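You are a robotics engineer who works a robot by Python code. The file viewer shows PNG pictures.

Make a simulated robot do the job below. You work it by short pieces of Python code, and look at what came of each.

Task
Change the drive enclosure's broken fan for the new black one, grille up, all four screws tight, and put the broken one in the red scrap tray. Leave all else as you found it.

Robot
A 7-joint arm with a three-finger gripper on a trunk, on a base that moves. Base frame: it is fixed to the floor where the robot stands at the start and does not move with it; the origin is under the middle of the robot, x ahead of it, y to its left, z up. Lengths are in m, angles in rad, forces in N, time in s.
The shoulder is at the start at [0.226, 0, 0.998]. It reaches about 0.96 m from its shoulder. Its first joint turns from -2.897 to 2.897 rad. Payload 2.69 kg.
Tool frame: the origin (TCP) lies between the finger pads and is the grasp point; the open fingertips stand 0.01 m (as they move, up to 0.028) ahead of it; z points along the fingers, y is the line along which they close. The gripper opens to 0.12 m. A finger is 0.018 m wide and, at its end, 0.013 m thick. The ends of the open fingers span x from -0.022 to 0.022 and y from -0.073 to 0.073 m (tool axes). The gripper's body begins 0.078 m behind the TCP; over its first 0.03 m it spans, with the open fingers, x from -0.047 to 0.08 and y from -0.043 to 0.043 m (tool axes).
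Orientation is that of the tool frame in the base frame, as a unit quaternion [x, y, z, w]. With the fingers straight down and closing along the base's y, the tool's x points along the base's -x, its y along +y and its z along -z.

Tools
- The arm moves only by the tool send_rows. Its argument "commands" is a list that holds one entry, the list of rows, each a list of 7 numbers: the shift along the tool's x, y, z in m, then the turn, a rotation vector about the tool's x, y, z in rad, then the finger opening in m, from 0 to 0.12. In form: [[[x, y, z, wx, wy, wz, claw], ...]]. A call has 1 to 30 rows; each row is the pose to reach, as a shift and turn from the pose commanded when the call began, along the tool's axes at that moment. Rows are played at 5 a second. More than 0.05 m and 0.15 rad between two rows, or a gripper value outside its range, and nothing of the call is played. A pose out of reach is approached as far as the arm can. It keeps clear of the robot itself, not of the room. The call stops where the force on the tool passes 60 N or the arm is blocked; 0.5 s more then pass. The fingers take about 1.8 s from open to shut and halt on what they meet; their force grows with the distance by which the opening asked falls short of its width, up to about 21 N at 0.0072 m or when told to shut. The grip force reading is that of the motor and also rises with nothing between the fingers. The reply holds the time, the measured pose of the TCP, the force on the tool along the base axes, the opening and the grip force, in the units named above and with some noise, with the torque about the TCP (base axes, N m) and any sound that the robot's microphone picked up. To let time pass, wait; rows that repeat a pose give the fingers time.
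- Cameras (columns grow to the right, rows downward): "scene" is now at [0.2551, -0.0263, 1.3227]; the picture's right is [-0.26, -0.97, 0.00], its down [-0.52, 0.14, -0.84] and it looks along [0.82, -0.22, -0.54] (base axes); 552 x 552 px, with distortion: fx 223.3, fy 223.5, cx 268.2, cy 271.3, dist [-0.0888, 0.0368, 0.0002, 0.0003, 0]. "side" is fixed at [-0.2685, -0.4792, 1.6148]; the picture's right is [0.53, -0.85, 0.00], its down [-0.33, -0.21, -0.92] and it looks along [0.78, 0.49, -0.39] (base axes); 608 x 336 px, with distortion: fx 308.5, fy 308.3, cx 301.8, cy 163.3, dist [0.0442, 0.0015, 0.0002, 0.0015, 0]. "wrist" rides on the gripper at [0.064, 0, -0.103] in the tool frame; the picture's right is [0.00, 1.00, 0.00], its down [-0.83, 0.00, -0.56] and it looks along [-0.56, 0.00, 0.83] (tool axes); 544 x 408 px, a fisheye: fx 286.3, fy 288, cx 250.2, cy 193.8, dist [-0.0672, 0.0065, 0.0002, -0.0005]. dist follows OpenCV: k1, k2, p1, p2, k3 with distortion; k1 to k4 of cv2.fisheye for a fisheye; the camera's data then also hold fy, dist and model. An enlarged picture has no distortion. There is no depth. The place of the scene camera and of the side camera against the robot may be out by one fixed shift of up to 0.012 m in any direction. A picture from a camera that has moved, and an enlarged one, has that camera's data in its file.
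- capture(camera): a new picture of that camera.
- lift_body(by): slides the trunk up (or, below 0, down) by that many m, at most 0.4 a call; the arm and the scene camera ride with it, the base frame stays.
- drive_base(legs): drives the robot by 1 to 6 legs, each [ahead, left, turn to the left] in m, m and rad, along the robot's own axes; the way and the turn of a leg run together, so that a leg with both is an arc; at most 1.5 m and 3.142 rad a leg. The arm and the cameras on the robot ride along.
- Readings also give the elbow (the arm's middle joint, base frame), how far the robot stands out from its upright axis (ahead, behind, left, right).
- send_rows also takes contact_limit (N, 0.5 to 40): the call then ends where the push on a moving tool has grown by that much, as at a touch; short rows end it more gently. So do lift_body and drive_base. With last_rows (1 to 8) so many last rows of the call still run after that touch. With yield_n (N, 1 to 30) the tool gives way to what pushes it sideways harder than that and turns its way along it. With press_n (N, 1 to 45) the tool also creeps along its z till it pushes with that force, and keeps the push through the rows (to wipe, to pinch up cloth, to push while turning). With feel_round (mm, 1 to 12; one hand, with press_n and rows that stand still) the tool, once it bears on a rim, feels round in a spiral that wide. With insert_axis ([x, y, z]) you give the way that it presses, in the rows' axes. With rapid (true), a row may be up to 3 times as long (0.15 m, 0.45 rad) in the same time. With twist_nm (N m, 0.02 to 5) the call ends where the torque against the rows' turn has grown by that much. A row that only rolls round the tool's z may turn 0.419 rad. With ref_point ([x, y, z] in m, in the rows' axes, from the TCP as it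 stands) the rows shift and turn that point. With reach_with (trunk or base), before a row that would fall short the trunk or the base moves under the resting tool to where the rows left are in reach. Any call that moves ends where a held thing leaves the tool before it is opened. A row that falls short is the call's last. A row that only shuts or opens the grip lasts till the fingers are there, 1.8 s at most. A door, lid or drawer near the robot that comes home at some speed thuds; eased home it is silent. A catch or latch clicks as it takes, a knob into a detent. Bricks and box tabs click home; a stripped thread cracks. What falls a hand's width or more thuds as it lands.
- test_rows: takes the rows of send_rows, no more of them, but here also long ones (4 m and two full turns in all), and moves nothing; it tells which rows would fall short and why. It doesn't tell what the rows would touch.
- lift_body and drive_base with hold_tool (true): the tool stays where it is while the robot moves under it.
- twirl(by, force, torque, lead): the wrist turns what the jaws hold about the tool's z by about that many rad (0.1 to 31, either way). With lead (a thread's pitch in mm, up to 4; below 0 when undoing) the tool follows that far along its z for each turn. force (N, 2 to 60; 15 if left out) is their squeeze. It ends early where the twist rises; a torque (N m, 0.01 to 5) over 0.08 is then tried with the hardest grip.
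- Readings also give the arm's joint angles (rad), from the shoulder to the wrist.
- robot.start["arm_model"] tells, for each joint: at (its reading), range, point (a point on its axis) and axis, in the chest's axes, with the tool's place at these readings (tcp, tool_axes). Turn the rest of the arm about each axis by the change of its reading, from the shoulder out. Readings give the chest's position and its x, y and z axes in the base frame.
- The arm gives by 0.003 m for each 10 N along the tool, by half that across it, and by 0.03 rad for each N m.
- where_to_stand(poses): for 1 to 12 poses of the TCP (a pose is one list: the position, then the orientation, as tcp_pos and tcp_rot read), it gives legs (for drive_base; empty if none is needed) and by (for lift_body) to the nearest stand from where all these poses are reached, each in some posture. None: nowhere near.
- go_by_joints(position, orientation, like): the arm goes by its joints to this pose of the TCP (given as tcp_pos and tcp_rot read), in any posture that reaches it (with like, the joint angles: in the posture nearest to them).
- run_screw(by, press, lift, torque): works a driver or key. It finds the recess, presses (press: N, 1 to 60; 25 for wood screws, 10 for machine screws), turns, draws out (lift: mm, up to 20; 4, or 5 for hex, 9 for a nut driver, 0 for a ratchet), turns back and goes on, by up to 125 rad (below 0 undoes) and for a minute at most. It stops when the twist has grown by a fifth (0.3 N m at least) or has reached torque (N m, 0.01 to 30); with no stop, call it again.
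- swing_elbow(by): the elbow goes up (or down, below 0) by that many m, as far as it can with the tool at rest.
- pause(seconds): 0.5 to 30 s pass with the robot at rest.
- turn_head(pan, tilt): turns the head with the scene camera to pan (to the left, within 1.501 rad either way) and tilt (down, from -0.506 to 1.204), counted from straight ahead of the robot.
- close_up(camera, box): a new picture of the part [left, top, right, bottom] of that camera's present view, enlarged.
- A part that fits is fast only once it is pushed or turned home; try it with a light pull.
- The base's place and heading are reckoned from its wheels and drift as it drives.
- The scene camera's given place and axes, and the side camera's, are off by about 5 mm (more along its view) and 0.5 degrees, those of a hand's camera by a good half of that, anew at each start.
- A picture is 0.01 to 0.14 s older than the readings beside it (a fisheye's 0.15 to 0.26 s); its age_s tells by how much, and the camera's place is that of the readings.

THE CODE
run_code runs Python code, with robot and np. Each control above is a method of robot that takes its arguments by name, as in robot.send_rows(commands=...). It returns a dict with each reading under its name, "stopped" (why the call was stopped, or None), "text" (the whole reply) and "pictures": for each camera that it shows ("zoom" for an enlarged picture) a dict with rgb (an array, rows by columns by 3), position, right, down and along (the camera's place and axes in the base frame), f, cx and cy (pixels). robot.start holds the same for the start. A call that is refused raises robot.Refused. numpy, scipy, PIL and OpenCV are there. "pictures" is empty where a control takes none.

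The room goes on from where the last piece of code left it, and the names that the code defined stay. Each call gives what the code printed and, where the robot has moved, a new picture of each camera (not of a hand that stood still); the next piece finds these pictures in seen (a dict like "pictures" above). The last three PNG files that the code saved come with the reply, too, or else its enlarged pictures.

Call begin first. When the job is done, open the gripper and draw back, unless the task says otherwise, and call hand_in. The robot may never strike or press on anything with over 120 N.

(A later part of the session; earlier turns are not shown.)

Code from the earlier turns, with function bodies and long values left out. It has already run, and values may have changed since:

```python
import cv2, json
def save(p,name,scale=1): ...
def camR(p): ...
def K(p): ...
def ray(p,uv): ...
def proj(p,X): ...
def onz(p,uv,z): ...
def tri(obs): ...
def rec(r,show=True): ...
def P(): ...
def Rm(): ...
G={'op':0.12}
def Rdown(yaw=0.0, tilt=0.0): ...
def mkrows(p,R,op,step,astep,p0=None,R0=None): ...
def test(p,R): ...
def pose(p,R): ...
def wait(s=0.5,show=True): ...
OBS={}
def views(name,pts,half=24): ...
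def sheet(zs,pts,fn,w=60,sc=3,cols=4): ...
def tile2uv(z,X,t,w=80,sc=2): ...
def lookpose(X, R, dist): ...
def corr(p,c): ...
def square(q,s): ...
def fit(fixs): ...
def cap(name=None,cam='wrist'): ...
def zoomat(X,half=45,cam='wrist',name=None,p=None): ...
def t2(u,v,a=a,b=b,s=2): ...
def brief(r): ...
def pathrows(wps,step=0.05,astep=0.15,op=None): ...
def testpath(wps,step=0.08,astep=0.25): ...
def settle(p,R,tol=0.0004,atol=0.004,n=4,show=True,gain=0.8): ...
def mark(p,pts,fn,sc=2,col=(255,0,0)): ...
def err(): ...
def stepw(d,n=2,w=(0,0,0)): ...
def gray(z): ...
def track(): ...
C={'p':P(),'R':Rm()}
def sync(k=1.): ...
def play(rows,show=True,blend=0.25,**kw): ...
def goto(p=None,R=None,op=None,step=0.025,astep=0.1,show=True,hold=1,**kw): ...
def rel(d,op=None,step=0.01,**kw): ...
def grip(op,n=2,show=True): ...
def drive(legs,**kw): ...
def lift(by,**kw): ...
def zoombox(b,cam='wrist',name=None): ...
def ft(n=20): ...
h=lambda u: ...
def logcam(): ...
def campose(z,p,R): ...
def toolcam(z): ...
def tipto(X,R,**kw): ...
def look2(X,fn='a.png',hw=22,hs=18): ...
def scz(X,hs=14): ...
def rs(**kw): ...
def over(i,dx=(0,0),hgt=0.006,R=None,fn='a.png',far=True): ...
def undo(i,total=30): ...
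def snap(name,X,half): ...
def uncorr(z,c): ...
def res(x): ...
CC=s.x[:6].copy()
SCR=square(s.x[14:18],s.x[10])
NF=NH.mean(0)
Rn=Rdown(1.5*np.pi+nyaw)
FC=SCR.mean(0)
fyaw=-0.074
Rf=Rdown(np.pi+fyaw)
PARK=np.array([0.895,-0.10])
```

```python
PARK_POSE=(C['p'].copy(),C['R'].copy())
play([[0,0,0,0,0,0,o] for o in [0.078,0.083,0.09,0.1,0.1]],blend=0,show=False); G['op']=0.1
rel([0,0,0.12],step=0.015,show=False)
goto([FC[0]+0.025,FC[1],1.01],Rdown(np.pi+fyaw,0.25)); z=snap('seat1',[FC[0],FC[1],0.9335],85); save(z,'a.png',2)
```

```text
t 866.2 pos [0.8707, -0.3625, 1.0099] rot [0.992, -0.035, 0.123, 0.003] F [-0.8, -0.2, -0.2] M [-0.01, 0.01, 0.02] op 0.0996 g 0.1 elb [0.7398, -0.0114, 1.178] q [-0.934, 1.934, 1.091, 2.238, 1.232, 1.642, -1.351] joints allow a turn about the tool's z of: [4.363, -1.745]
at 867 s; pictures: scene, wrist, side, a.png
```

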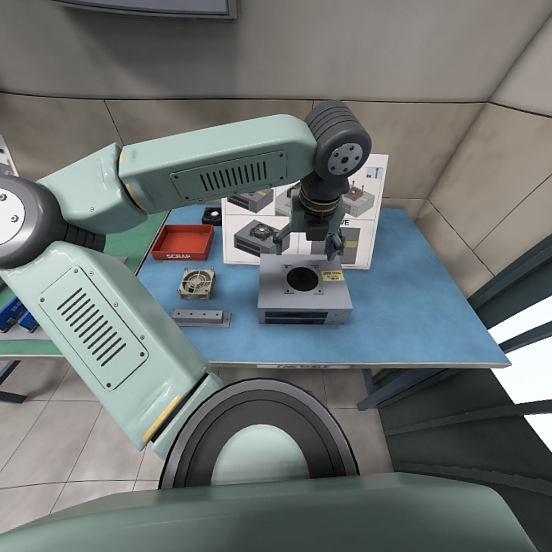

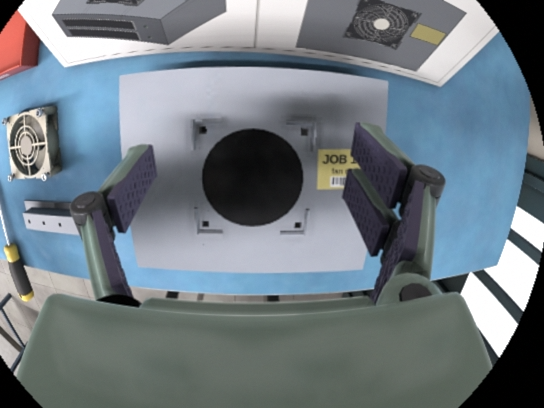

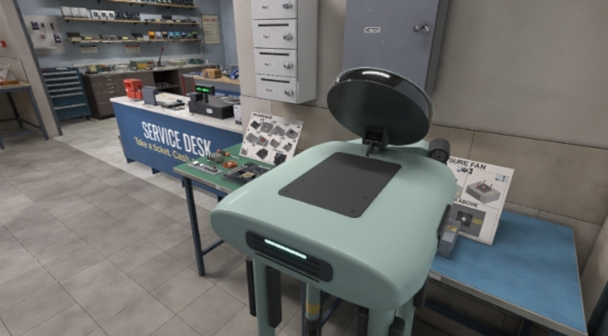

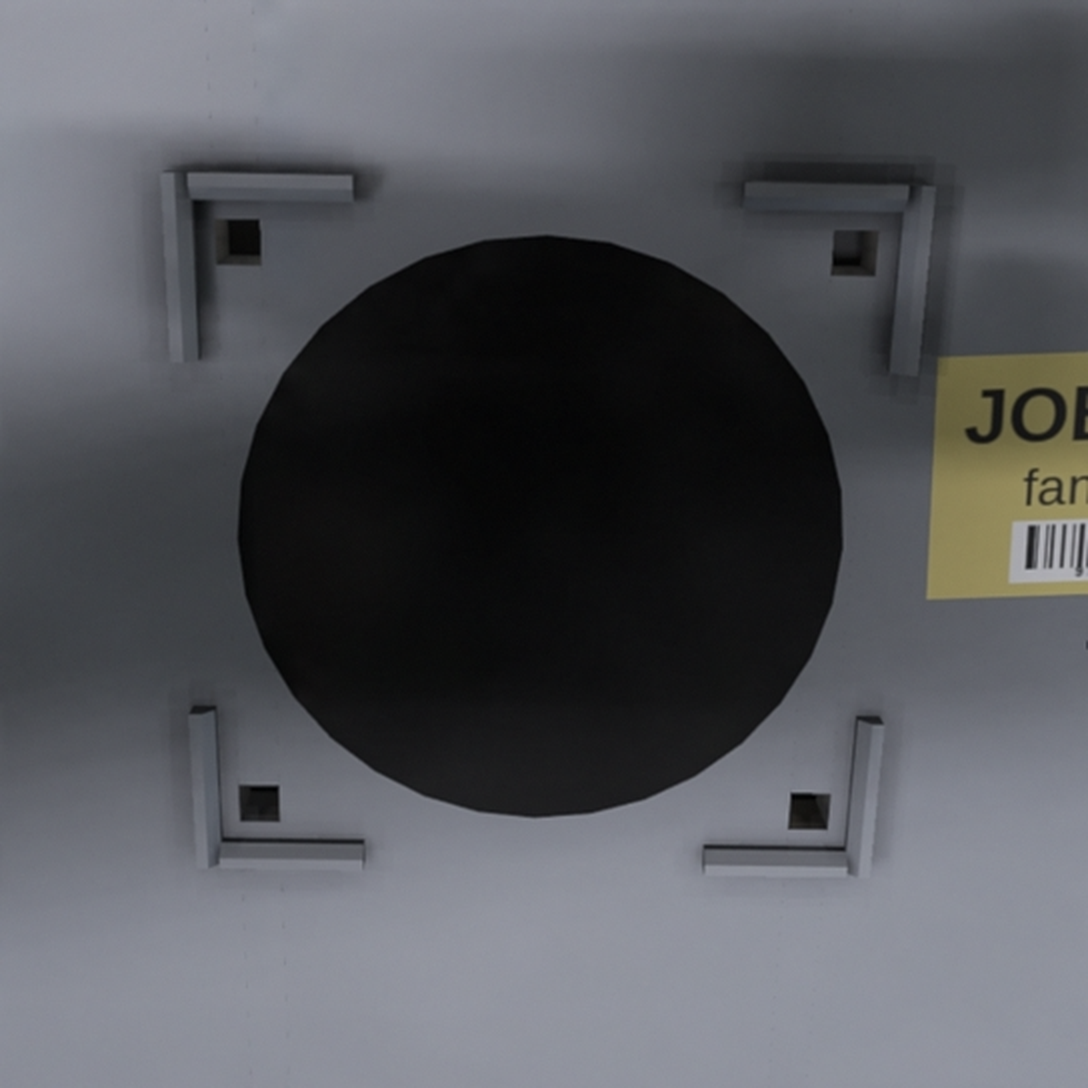

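```python
z=OBS['seat1']
for zz in [0.9335,0.935]:
    EH=onz(z,h([(809,811),(259.5,803.5),(855,253),(239,242)]),zz); print(EH,EH.mean(0),[np.linalg.norm(EH[a]-EH[b]) for a,b in [(0,1),(2,3),(0,2),(1,3)]])
def sqyaw(N):
    d=(N[2]+N[3]-N[0]-N[1]); d2=(N[1]+N[3]-N[0]-N[2]); return (np.arctan2(d[1],d[0])+np.arctan2(d2[1],d2[0])-np.pi/2)/2
print(sqyaw(EH))
goto([0.87,-0.2,1.04],Rdown(np.pi),show=False)
goto([0.98,-0.04,1.03],Rdown(np.pi+0.5),show=False)
goto([1.12,-0.03,1.0],Rdown(np.pi+1.1),show=False)
goto([NF[0],-0.05,0.97],Rn)
```

```text
[[ 0.8111 -0.3936  0.9335]
 [ 0.8168 -0.3236  0.9335]
 [ 0.8811 -0.3994  0.9335]
 [ 0.8868 -0.3294  0.9335]] [ 0.849  -0.3615  0.9335] [np.float64(0.07019563050754038), np.float64(0.07026036025944474), np.float64(0.07020150095020265), np.float64(0.07024768995123522)]
[[ 0.8119 -0.3934  0.935 ]
 [ 0.8175 -0.3239  0.935 ]
 [ 0.8813 -0.3991  0.935 ]
 [ 0.887  -0.3296  0.935 ]] [ 0.8494 -0.3615  0.935 ] [np.float64(0.06965604459410041), np.float64(0.06972027677568507), np.float64(0.06966186991133036), np.float64(0.06970770386270918)]
-0.08173385616931594
DEVIATION [-0.0145  0.0043  0.0072] 0.0832525578679135
t 874.0 pos [1.1843, -0.0457, 0.9772] rot [0.758, 0.652, -0.001, 0.0] F [0.0, -0.6, 0.0] M [0.02, 0.0, 0.0] op 0.0996 g 0.1 elb [0.8483, -0.1508, 1.1241] q [-0.421, 1.826, 1.653, 0.201, 1.436, 1.806, -1.223] out of reach, approached as far as the arm can: row 5 (row 5: the arm is stretched; short by 0.018 m and 0.087 rad) | joints allow a turn about the tool's z of: [4.189, -1.745]
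at 874 s; pictures: scene, wrist, side
```

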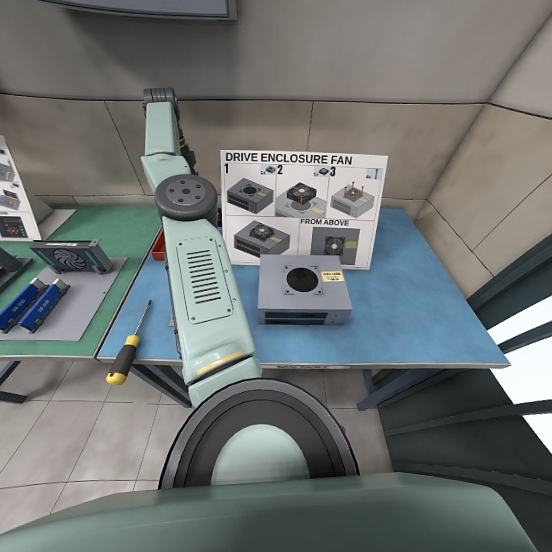

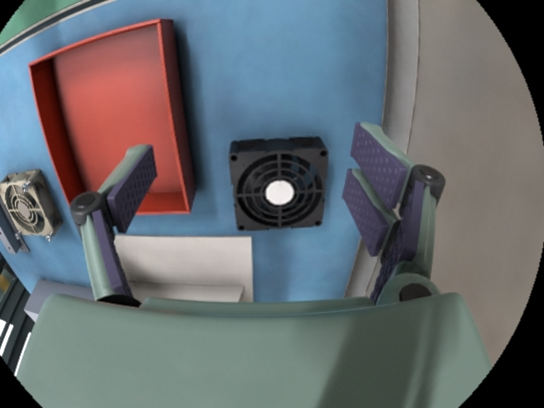

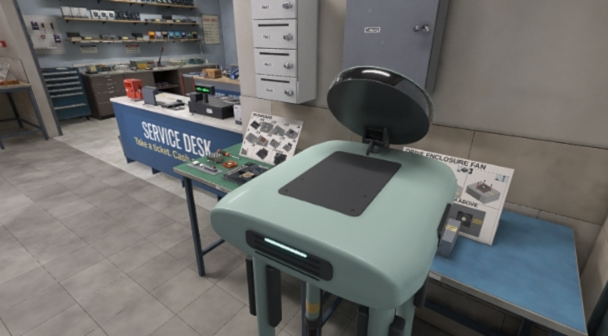

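```python
sync()
goto([1.12,-0.03,0.98],Rn)
drive([[0.0,0.2,0],[0.03,0,0]],hold_tool=True)
goto([1.12,-0.03,0.98],Rn,show=False)
goto([NF[0],-0.06,0.95],Rn); z=snap('n2',NF,85); save(z,'a.png',2)
```

```text
t 875.4 pos [1.1176, -0.0338, 0.9785] rot [0.73, 0.683, 0.003, -0.003] F [0.1, 0.2, -0.5] M [0.01, -0.01, 0.01] op 0.0996 g 0.2 elb [0.7644, -0.0167, 1.1466] q [-0.88, 1.88, 1.574, 0.991, 1.316, 1.735, -1.651] joints allow a turn about the tool's z of: [4.538, -1.396]
t 880.9 pos [1.1167, -0.0309, 0.9784] rot [0.728, 0.685, 0.002, -0.002] F [-0.1, -0.2, 0.8] M [0.03, -0.01, 0.02] op 0.0996 g 0.0 elb [0.8117, 0.1512, 1.1646] q [-0.787, 1.932, 1.531, 1.386, 1.225, 1.677, -2.143] 
[0.3192, -0.0544, -0.019]
t 882.7 pos [1.2005, -0.0604, 0.9499] rot [0.731, 0.682, -0.002, -0.002] F [-0.5, 0.5, -0.5] M [0.03, -0.02, 0.0] op 0.0996 g 0.1 elb [0.8697, 0.0736, 1.1342] q [-0.494, 1.855, 1.635, 0.946, 1.299, 1.691, -1.972] joints allow a turn about the tool's z of: [4.887, -1.047]
at 883 s; pictures: scene, wrist, side, a.png
```

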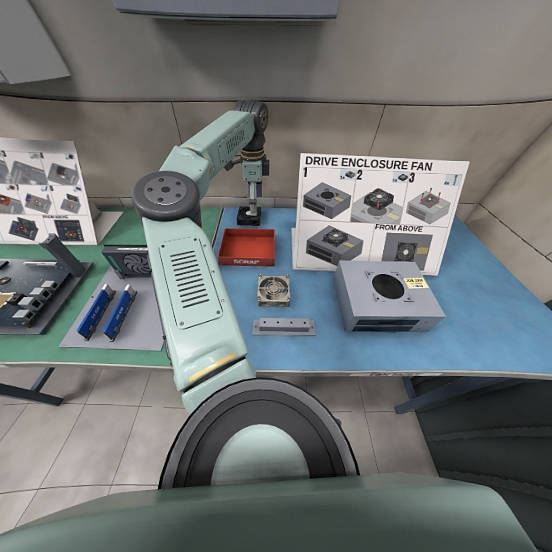

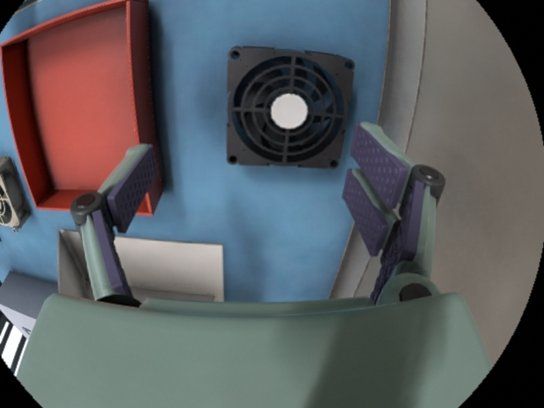

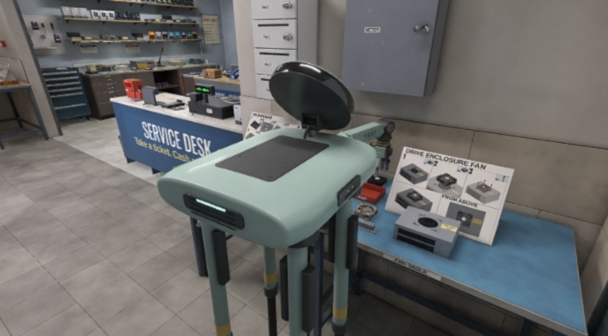

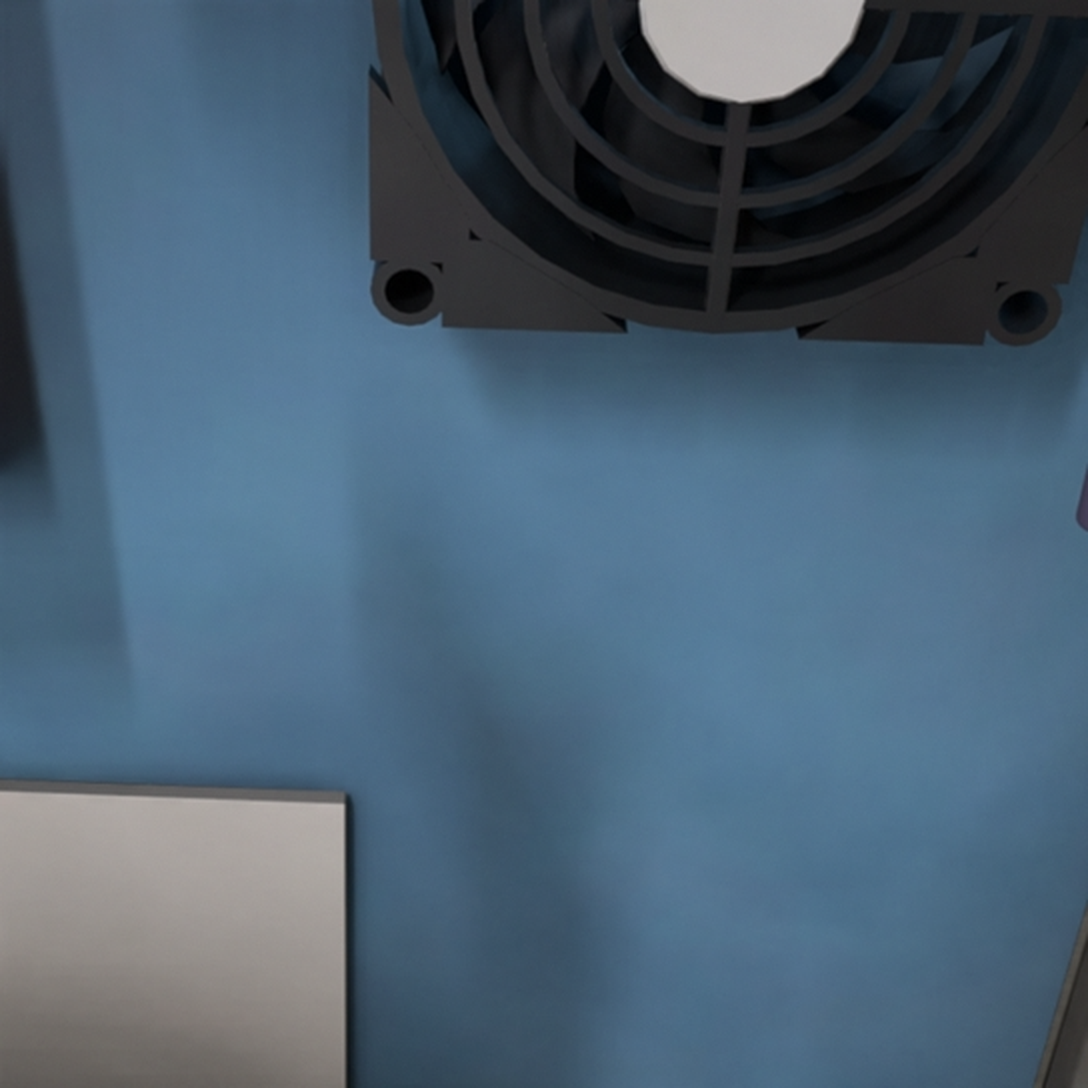

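```python
print('foot',onz(z,h((345,800)),0.862))
pw=campose(robot.capture(camera='wrist')['pictures']['wrist'],C['p'],C['R'])
print('tray',onz(pw,[(153,214),(34,209)],0.894))
X=onz(pw,(289,110),0.885); print(X)
z=snap('n3',X,80); save(z,'a.png',2)
wait(2.0); z2=snap('n4',X,80); print(np.abs(z2['rgb'].astype(float)-z['rgb']).mean())
save(zoomat([1.12,-0.08,0.88],55,cam='scene'),'b.png',1.5)
```

```text
foot [ 1.1653 -0.1808  0.862 ]
tray [[ 1.1218 -0.1179  0.894 ]
 [ 0.9909 -0.1093  0.894 ]]
[ 1.2229 -0.0493  0.885 ]
t 885.8 pos [1.1997, -0.0604, 0.951] rot [0.732, 0.682, 0.0, -0.002] F [0.3, 0.1, 0.1] M [-0.01, -0.02, 0.0] op 0.0996 g 0.1 elb [0.8671, 0.0719, 1.1358] q [-0.499, 1.857, 1.635, 0.958, 1.3, 1.686, -1.977] mean force: [0.0, 0.0, 0.04]
5.510429056732987
at 886 s; pictures: scene, wrist, side, a.png, b.png
```

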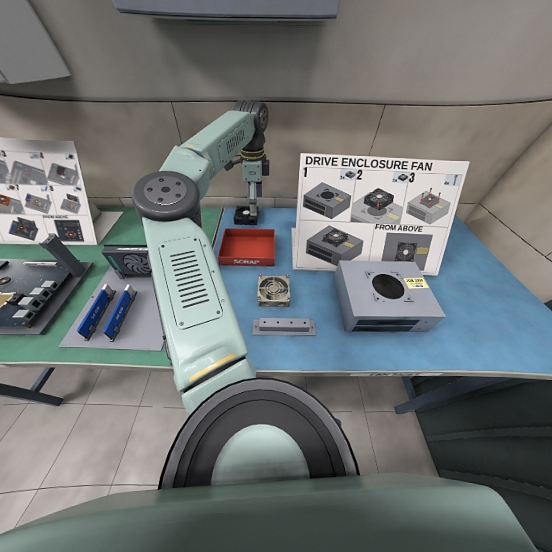

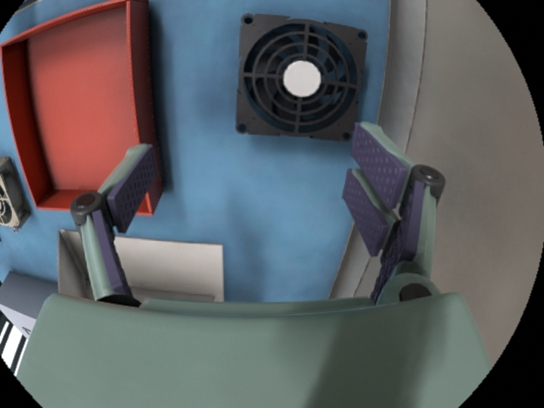

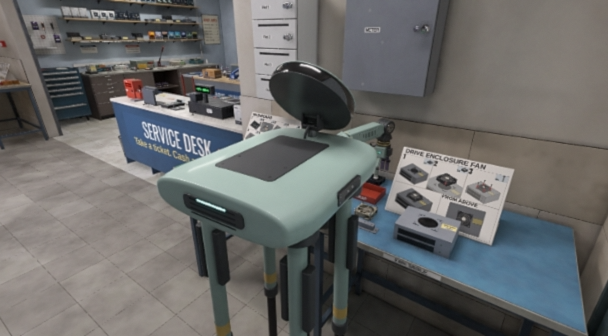

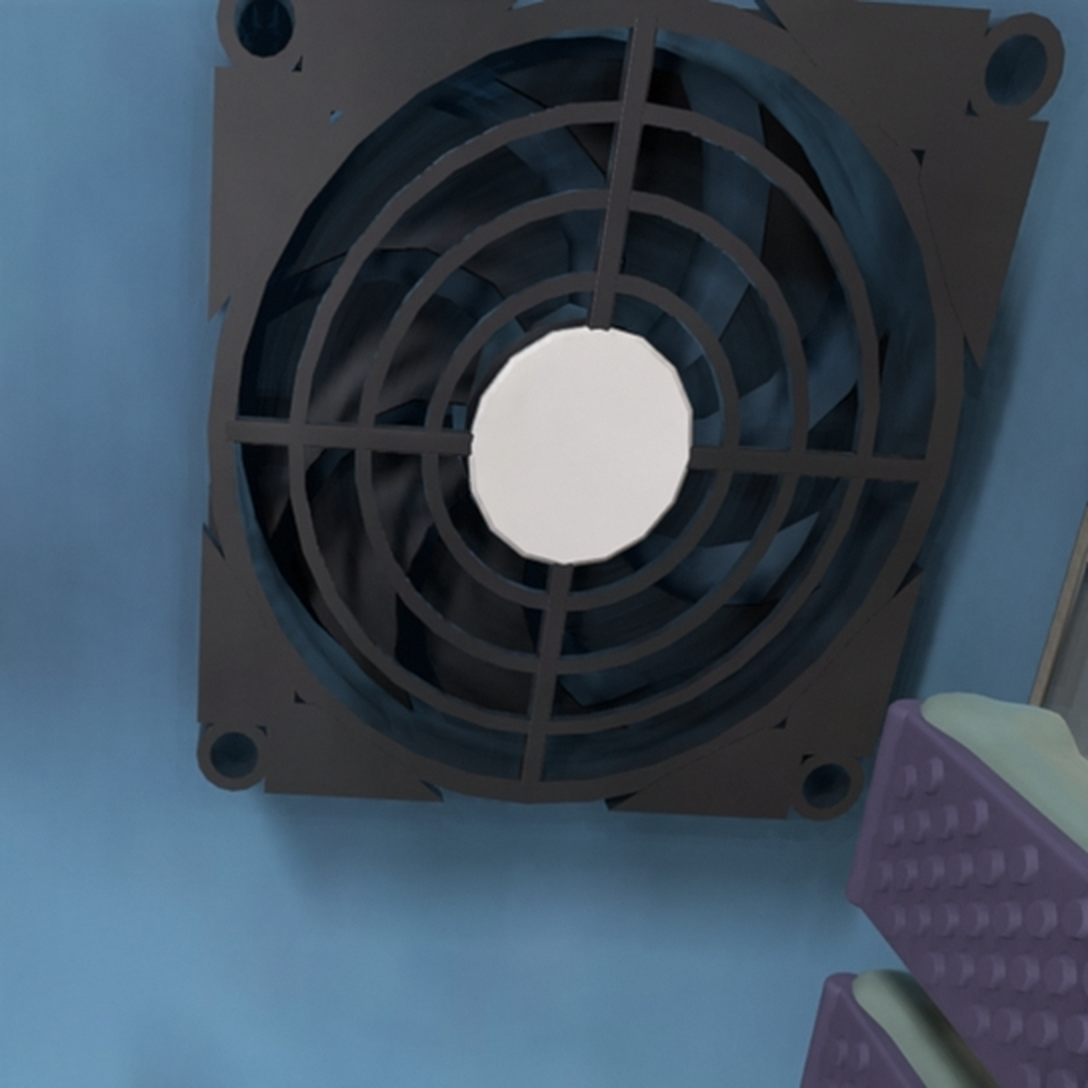

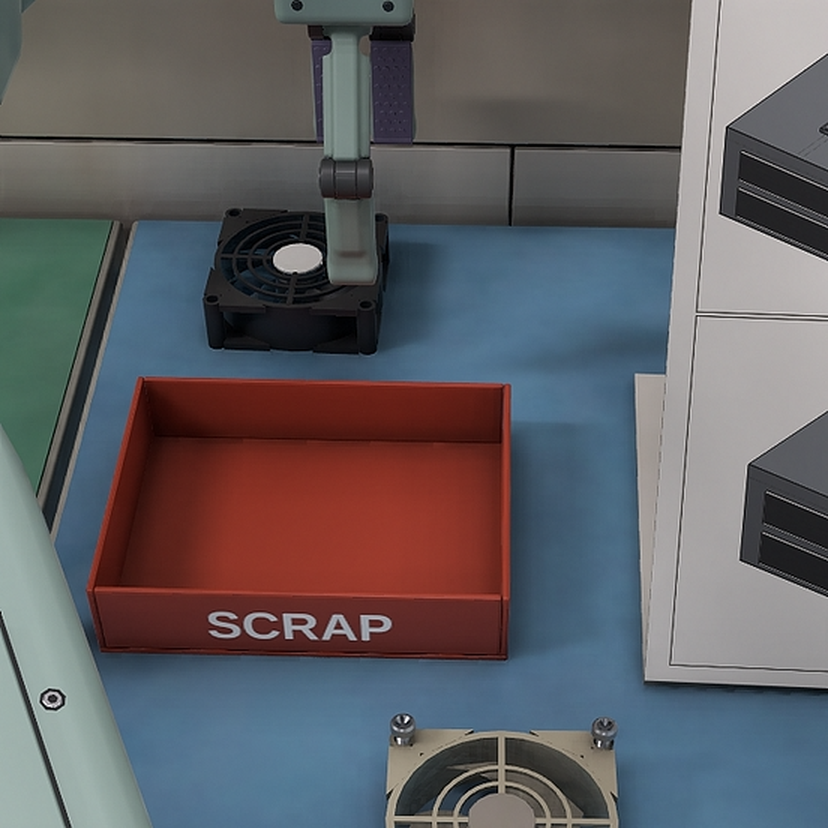

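```python
zs=zoomat([1.12,-0.08,0.88],55,cam='scene')
print('wall',tri([(OBS['n1'],h((574,135))),(zs,(np.array((513,147))+.5)/1.5-.5)]))
def hub():
    pw=campose(robot.capture(camera='wrist')['pictures']['wrist'],C['p'],C['R'])
    g=pw['rgb'].min(2); m=(g>170).astype(np.uint8); m[200:]=0; m[:,:180]=0; m[:,380:]=0
    n,l,st,ce=cv2.connectedComponentsWithStats(m); k=1+np.argmax(st[1:,4]); return onz(pw,ce[k],0.885),st[k,4]
for i in range(4): print(hub()); wait(2.0,False)
goto([1.20,-0.04,0.95],Rn,show=False)
X=hub()[0]; z=snap('n5',X,90); save(z,'a.png',2); print(X)
```

```text
wall (array([ 1.2987, -0.134 ,  0.9034]), [array([-0.4,  0.2]), array([ 0.2, -0.1])])
(array([ 1.231 , -0.0286,  0.885 ]), np.int32(976))
(array([ 1.231 , -0.0286,  0.885 ]), np.int32(979))
(array([ 1.231 , -0.0286,  0.885 ]), np.int32(981))
(array([ 1.231 , -0.0286,  0.885 ]), np.int32(992))
[ 1.2307 -0.0285  0.885 ]
at 896 s; pictures: scene, wrist, side, a.png
```

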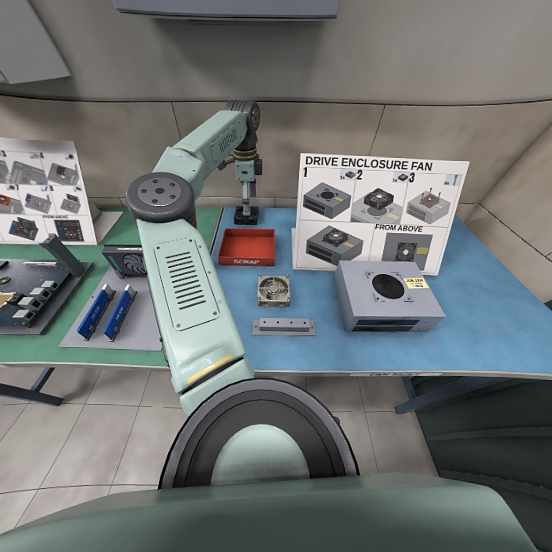

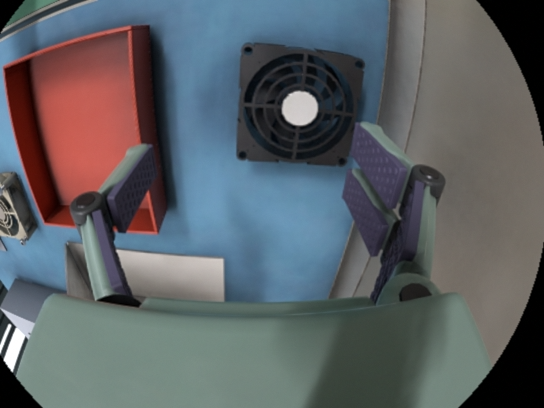

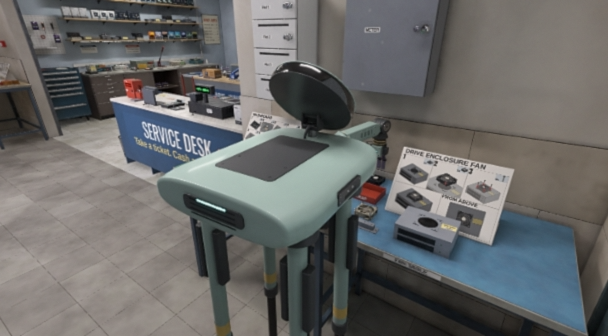

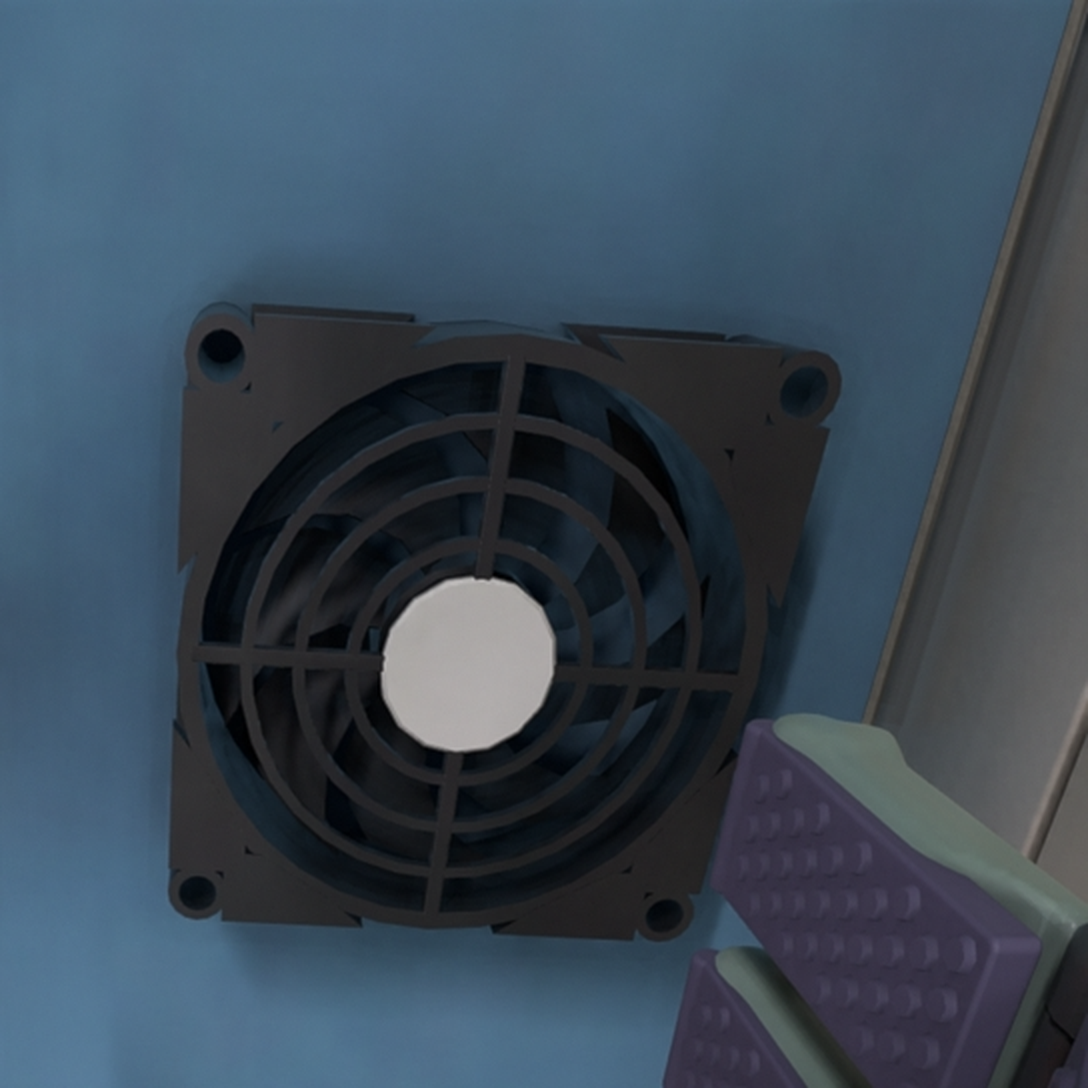

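```python
z=OBS['n5']; NH=onz(z,h([(197,891),(221,353),(665,914),(804,389)]),0.885); NF=NH.mean(0); nyaw=sqyaw(NH); print(NH,NF,nyaw,[np.linalg.norm(NH[a]-NH[b]) for a,b in [(0,1),(2,3),(0,2),(1,3)]])
Rn=Rdown(1.5*np.pi+nyaw)
goto([NF[0],NF[1],0.925],Rn,op=0.093,step=0.004,contact_limit=4); wait(0.5,False)
print(hub())
```

```text
[[ 1.1931 -0.0588  0.885 ]
 [ 1.2008  0.01    0.885 ]
 [ 1.2621 -0.0666  0.885 ]
 [ 1.2697  0.0023  0.885 ]] [ 1.2314 -0.0283  0.885 ] -0.11146820794014656 [np.float64(0.06931040837244712), np.float64(0.06938137549221199), np.float64(0.06949911498874485), np.float64(0.06936420471596483)]
t 898.2 pos [1.23, -0.0284, 0.9243] rot [0.746, 0.666, 0.0, 0.001] F [0.2, 0.6, 0.2] M [-0.02, -0.01, -0.02] op 0.0924 g 0.0 elb [0.8811, 0.0553, 1.1138] q [-0.429, 1.799, 1.67, 0.744, 1.34, 1.67, -1.782] joints allow a turn about the tool's z of: [4.712, -1.222]
(array([ 1.2328, -0.0276,  0.885 ]), np.int32(1220))
at 899 s; pictures: scene, wrist, side
```

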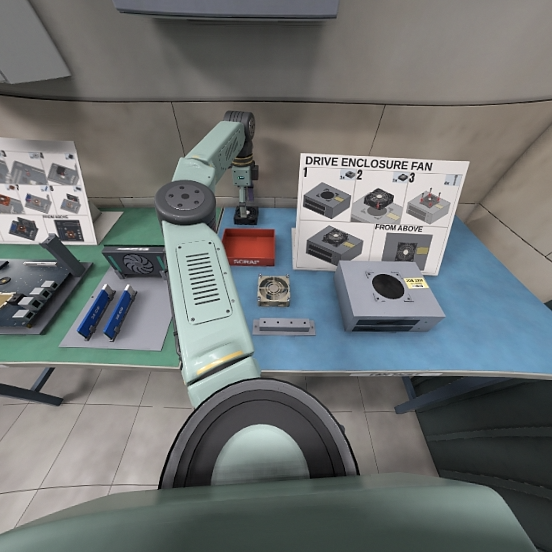

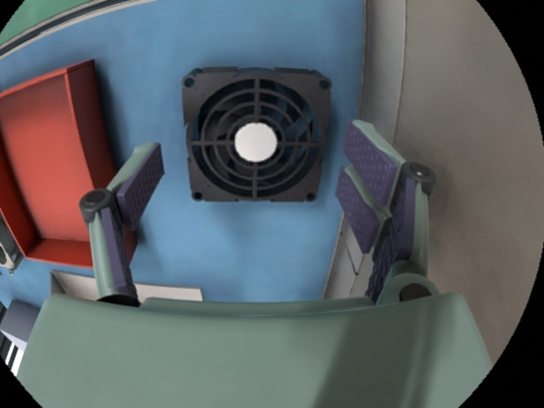

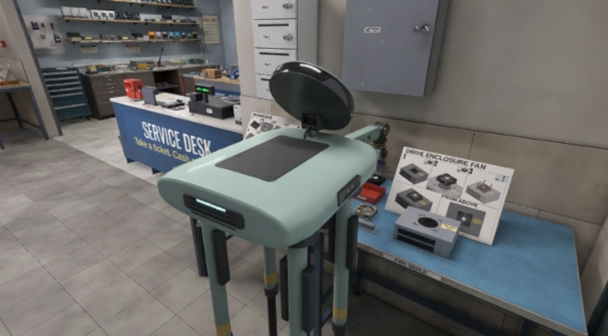

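```python
r=goto([1.2328,-0.0285,0.889],Rn,step=0.003,contact_limit=3)
if not r['stopped']:
    play([[0,0,0,0,0,0,o] for o in [0.087,0.083,0.08,0.072,0.072,0.072]],blend=0); G['op']=0.072
    NEW_GRAB=(C['p'].copy(),C['R'].copy())
    rel([-0.005,0,0.03],step=0.005); wait(1.0)
    z=zoombox([140,60,370,270],name='newgrab'); save(z,'a.png',2)
```

```text
t 901.5 pos [1.2319, -0.0277, 0.8882] rot [0.745, 0.667, 0.0, 0.001] F [-0.2, 0.6, -0.2] M [-0.04, -0.03, 0.0] op 0.0924 g 0.1 elb [0.8795, 0.06, 1.0988] q [-0.447, 1.756, 1.688, 0.782, 1.358, 1.62, -1.799] joints allow a turn about the tool's z of: [4.712, -1.222]
t 903.5 pos [1.2314, -0.0286, 0.8887] rot [0.745, 0.667, 0.001, 0.001] F [-0.3, 0.3, 0.4] M [-0.01, 0.03, 0.0] op 0.0799 g 20.2 elb [0.8795, 0.06, 1.0988] q [-0.447, 1.756, 1.688, 0.785, 1.358, 1.618, -1.803] mean force: [0.1, 0.04, 0.27] | joints allow a turn about the tool's z of: [4.712, -1.222]
t 905.3 pos [1.2285, -0.0287, 0.9164] rot [0.745, 0.667, 0.001, 0.001] F [0.5, -0.4, -1.3] M [-0.01, 0.01, 0.01] op 0.0799 g 20.5 elb [0.8808, 0.0595, 1.1131] q [-0.449, 1.794, 1.672, 0.78, 1.342, 1.656, -1.799] joints allow a turn about the tool's z of: [4.712, -1.222]
t 906.3 pos [1.2286, -0.029, 0.9165] rot [0.745, 0.667, 0.001, 0.001] F [-0.1, 0.0, -0.1] M [-0.01, -0.02, -0.02] op 0.0799 g 20.5 elb [0.8808, 0.0595, 1.1131] q [-0.447, 1.794, 1.672, 0.777, 1.342, 1.658, -1.799] mean force: [0.0, -0.09, -0.62]
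at 906 s; pictures: scene, wrist, side, a.png
```

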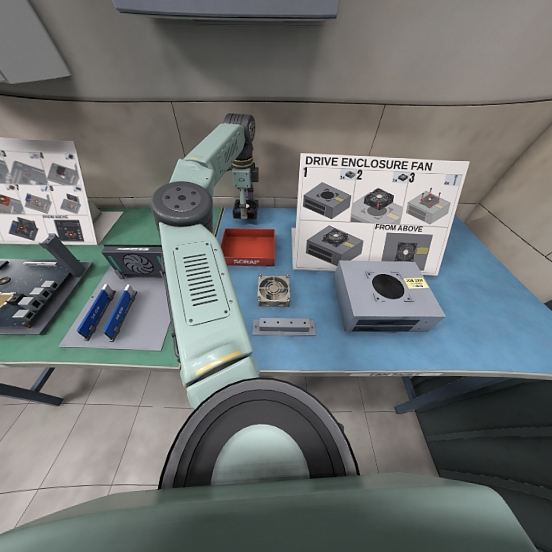

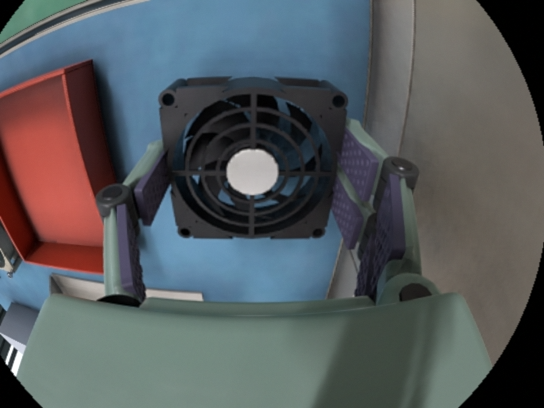

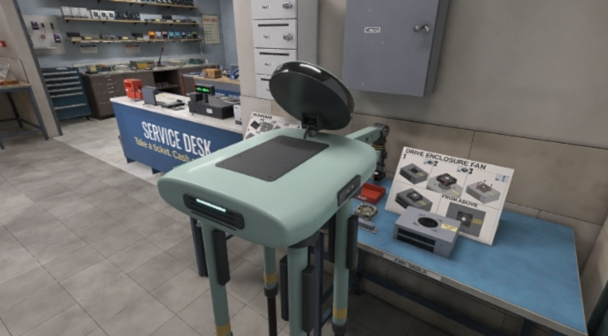

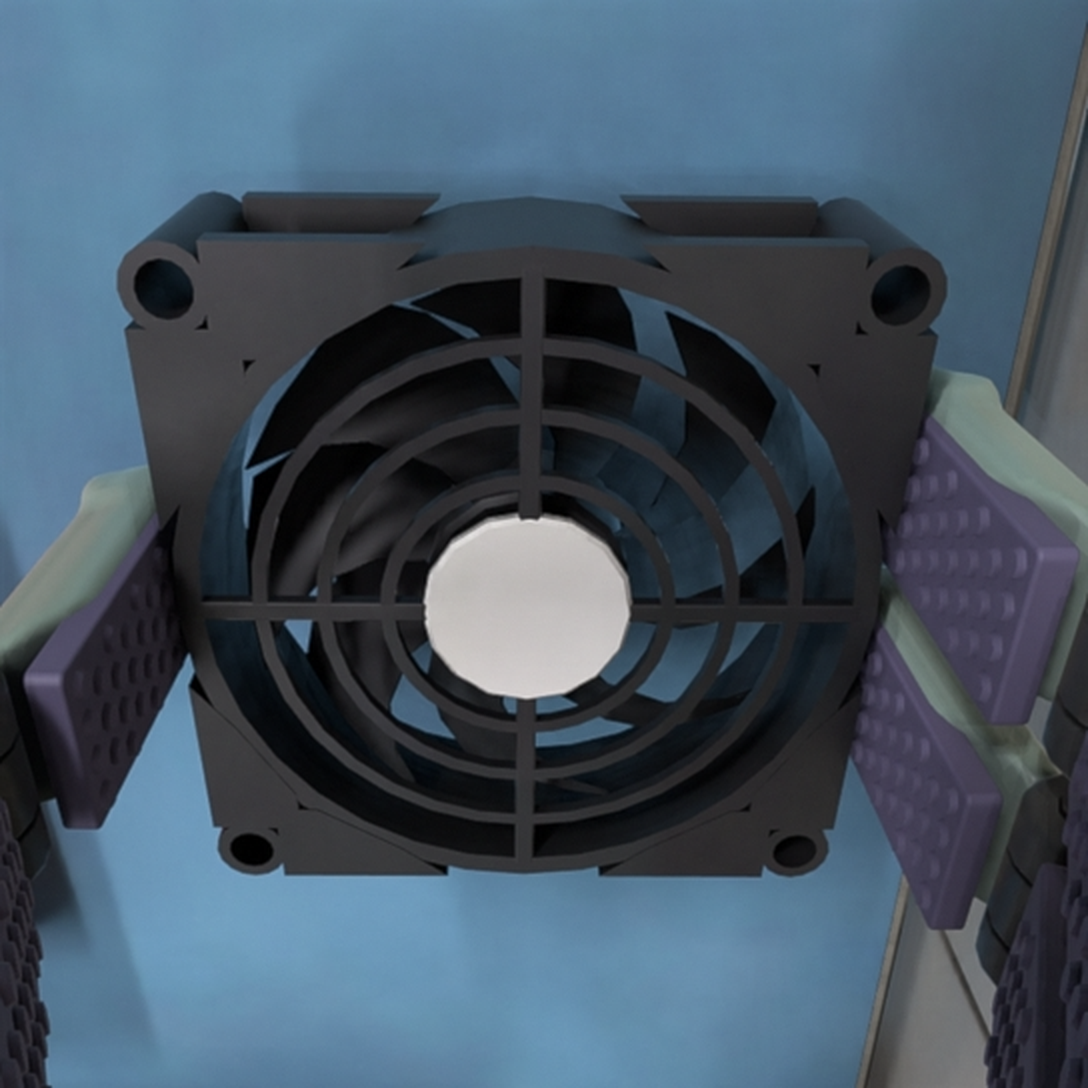

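```python
zt=toolcam(OBS['newgrab']); un=h([(795,850),(252,851),(901,294),(163,289)])
for zz in [0.003,0.004,0.005,0.006]:
    N=onz(zt,un,zz); print(zz,N.mean(0)*1000,[round(np.linalg.norm(N[a]-N[b])*1000,2) for a,b in [(0,1),(2,3),(0,2),(1,3)]])
goto([1.19,-0.03,0.965],Rn,step=0.015,show=False)
goto([0.95,-0.05,1.0],Rdown(np.pi+0.7),show=False)
goto([0.84,-0.16,1.03],Rf,show=False)
goto([0.775,-0.355,1.03],Rf)
z=snap('seat2',[0.848,-0.36,0.9335],80); save(z,'a.png',2)
```

```text
0.003 [ 1.3968 -0.1165  3.    ] [np.float64(68.73), np.float64(68.89), np.float64(68.53), np.float64(69.0)]
0.004 [ 0.8335 -0.097   4.    ] [np.float64(69.35), np.float64(69.51), np.float64(69.15), np.float64(69.64)]
0.005 [ 0.2702 -0.0775  5.    ] [np.float64(69.98), np.float64(70.14), np.float64(69.78), np.float64(70.27)]
0.006 [-0.2932 -0.058   6.    ] [np.float64(70.61), np.float64(70.77), np.float64(70.41), np.float64(70.9)]
t 915.3 pos [0.7767, -0.3542, 1.0331] rot [0.999, -0.038, 0.0, 0.001] F [0.2, 0.1, -0.5] M [-0.03, 0.0, -0.01] op 0.0799 g 20.9 elb [0.8632, -0.0139, 1.1987] q [-0.26, 2.004, 1.173, 2.023, 1.005, 1.705, -1.829] joints allow a turn about the tool's z of: [4.887, -1.222]
at 916 s; pictures: scene, wrist, side, a.png
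```

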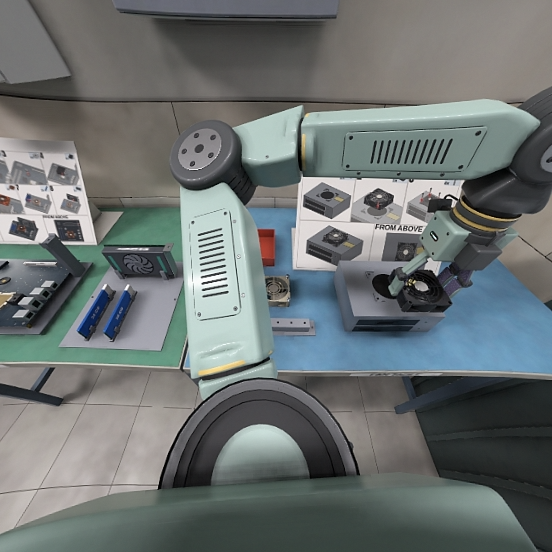

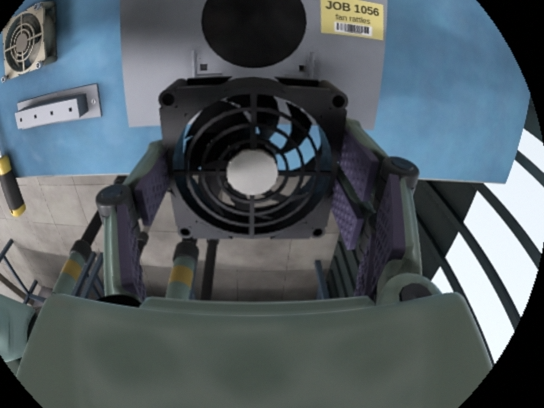

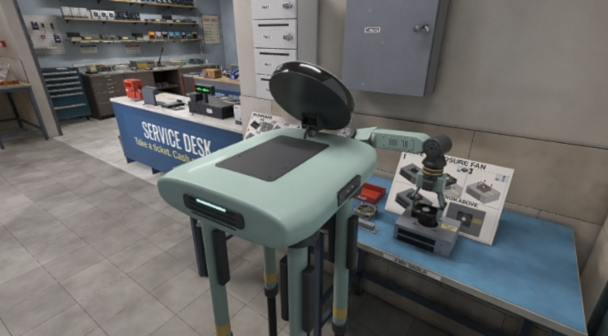

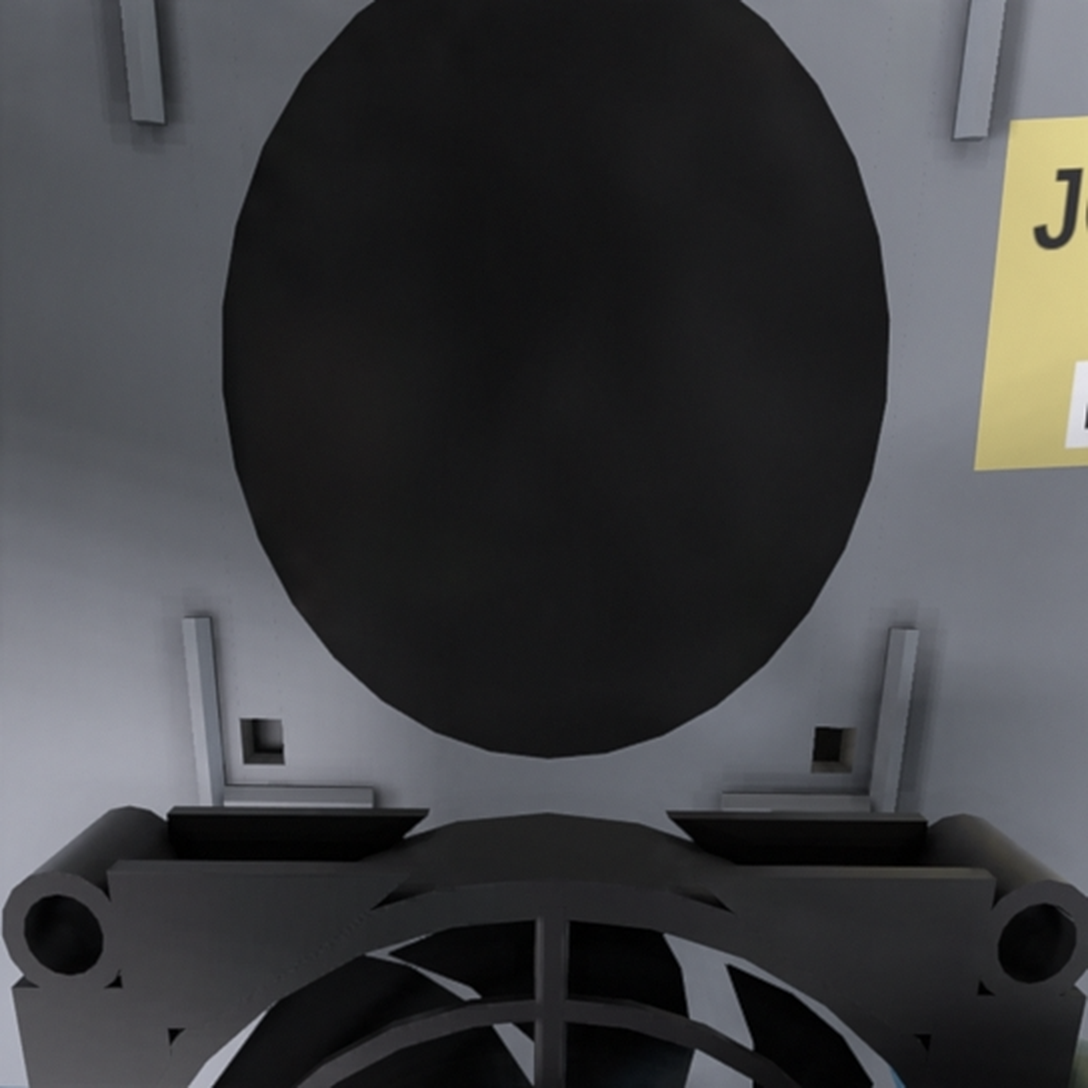

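```python
z=OBS['seat2']; E2=onz(z,h([(832,750),(263,742)]),0.9325); print(E2,np.linalg.norm(E2[0]-E2[1]))
d=E2[1]-E2[0]; eyaw=np.arctan2(d[1],d[0])-np.pi/2; print(eyaw)
EC=E2.mean(0)+0.0352*np.array([np.cos(eyaw),np.sin(eyaw),0]); print(EC)
rec(robot.turn_head(pan=-0.5,tilt=0.85),False)
Rf=Rdown(np.pi+eyaw)
goto([EC[0],EC[1],1.0],Rf,show=False); goto([EC[0],EC[1],0.974],Rf,step=0.008); wait(0.5,False)
z=zoombox([140,60,370,270]); OBS['seat3']=campose(uncorr(z,CC),C['p'],C['R'])
save(np.vstack([OBS['oldgrab']['rgb'][20:200],z['rgb'][20:200]]),'a.png',2.5)
save(zoomat(EC+[0,0.003,0.02],40,cam='scene'),'b.png',1.6)
```

```text
[[ 0.8077 -0.3935  0.9325]
 [ 0.8131 -0.3232  0.9325]] 0.07044152424628626
-0.07697472072189515
[ 0.8455 -0.361   0.9325]
t 919.4 pos [0.846, -0.3616, 0.9734] rot [0.999, -0.038, 0.0, 0.0] F [0.6, -0.1, -0.6] M [-0.01, -0.01, 0.03] op 0.0799 g 20.6 elb [0.8794, -0.006, 1.1606] q [-0.271, 1.904, 1.323, 1.953, 1.168, 1.665, -1.681] joints allow a turn about the tool's z of: [4.712, -1.396]
at 920 s; pictures: scene, wrist, side, a.png, b.png
```

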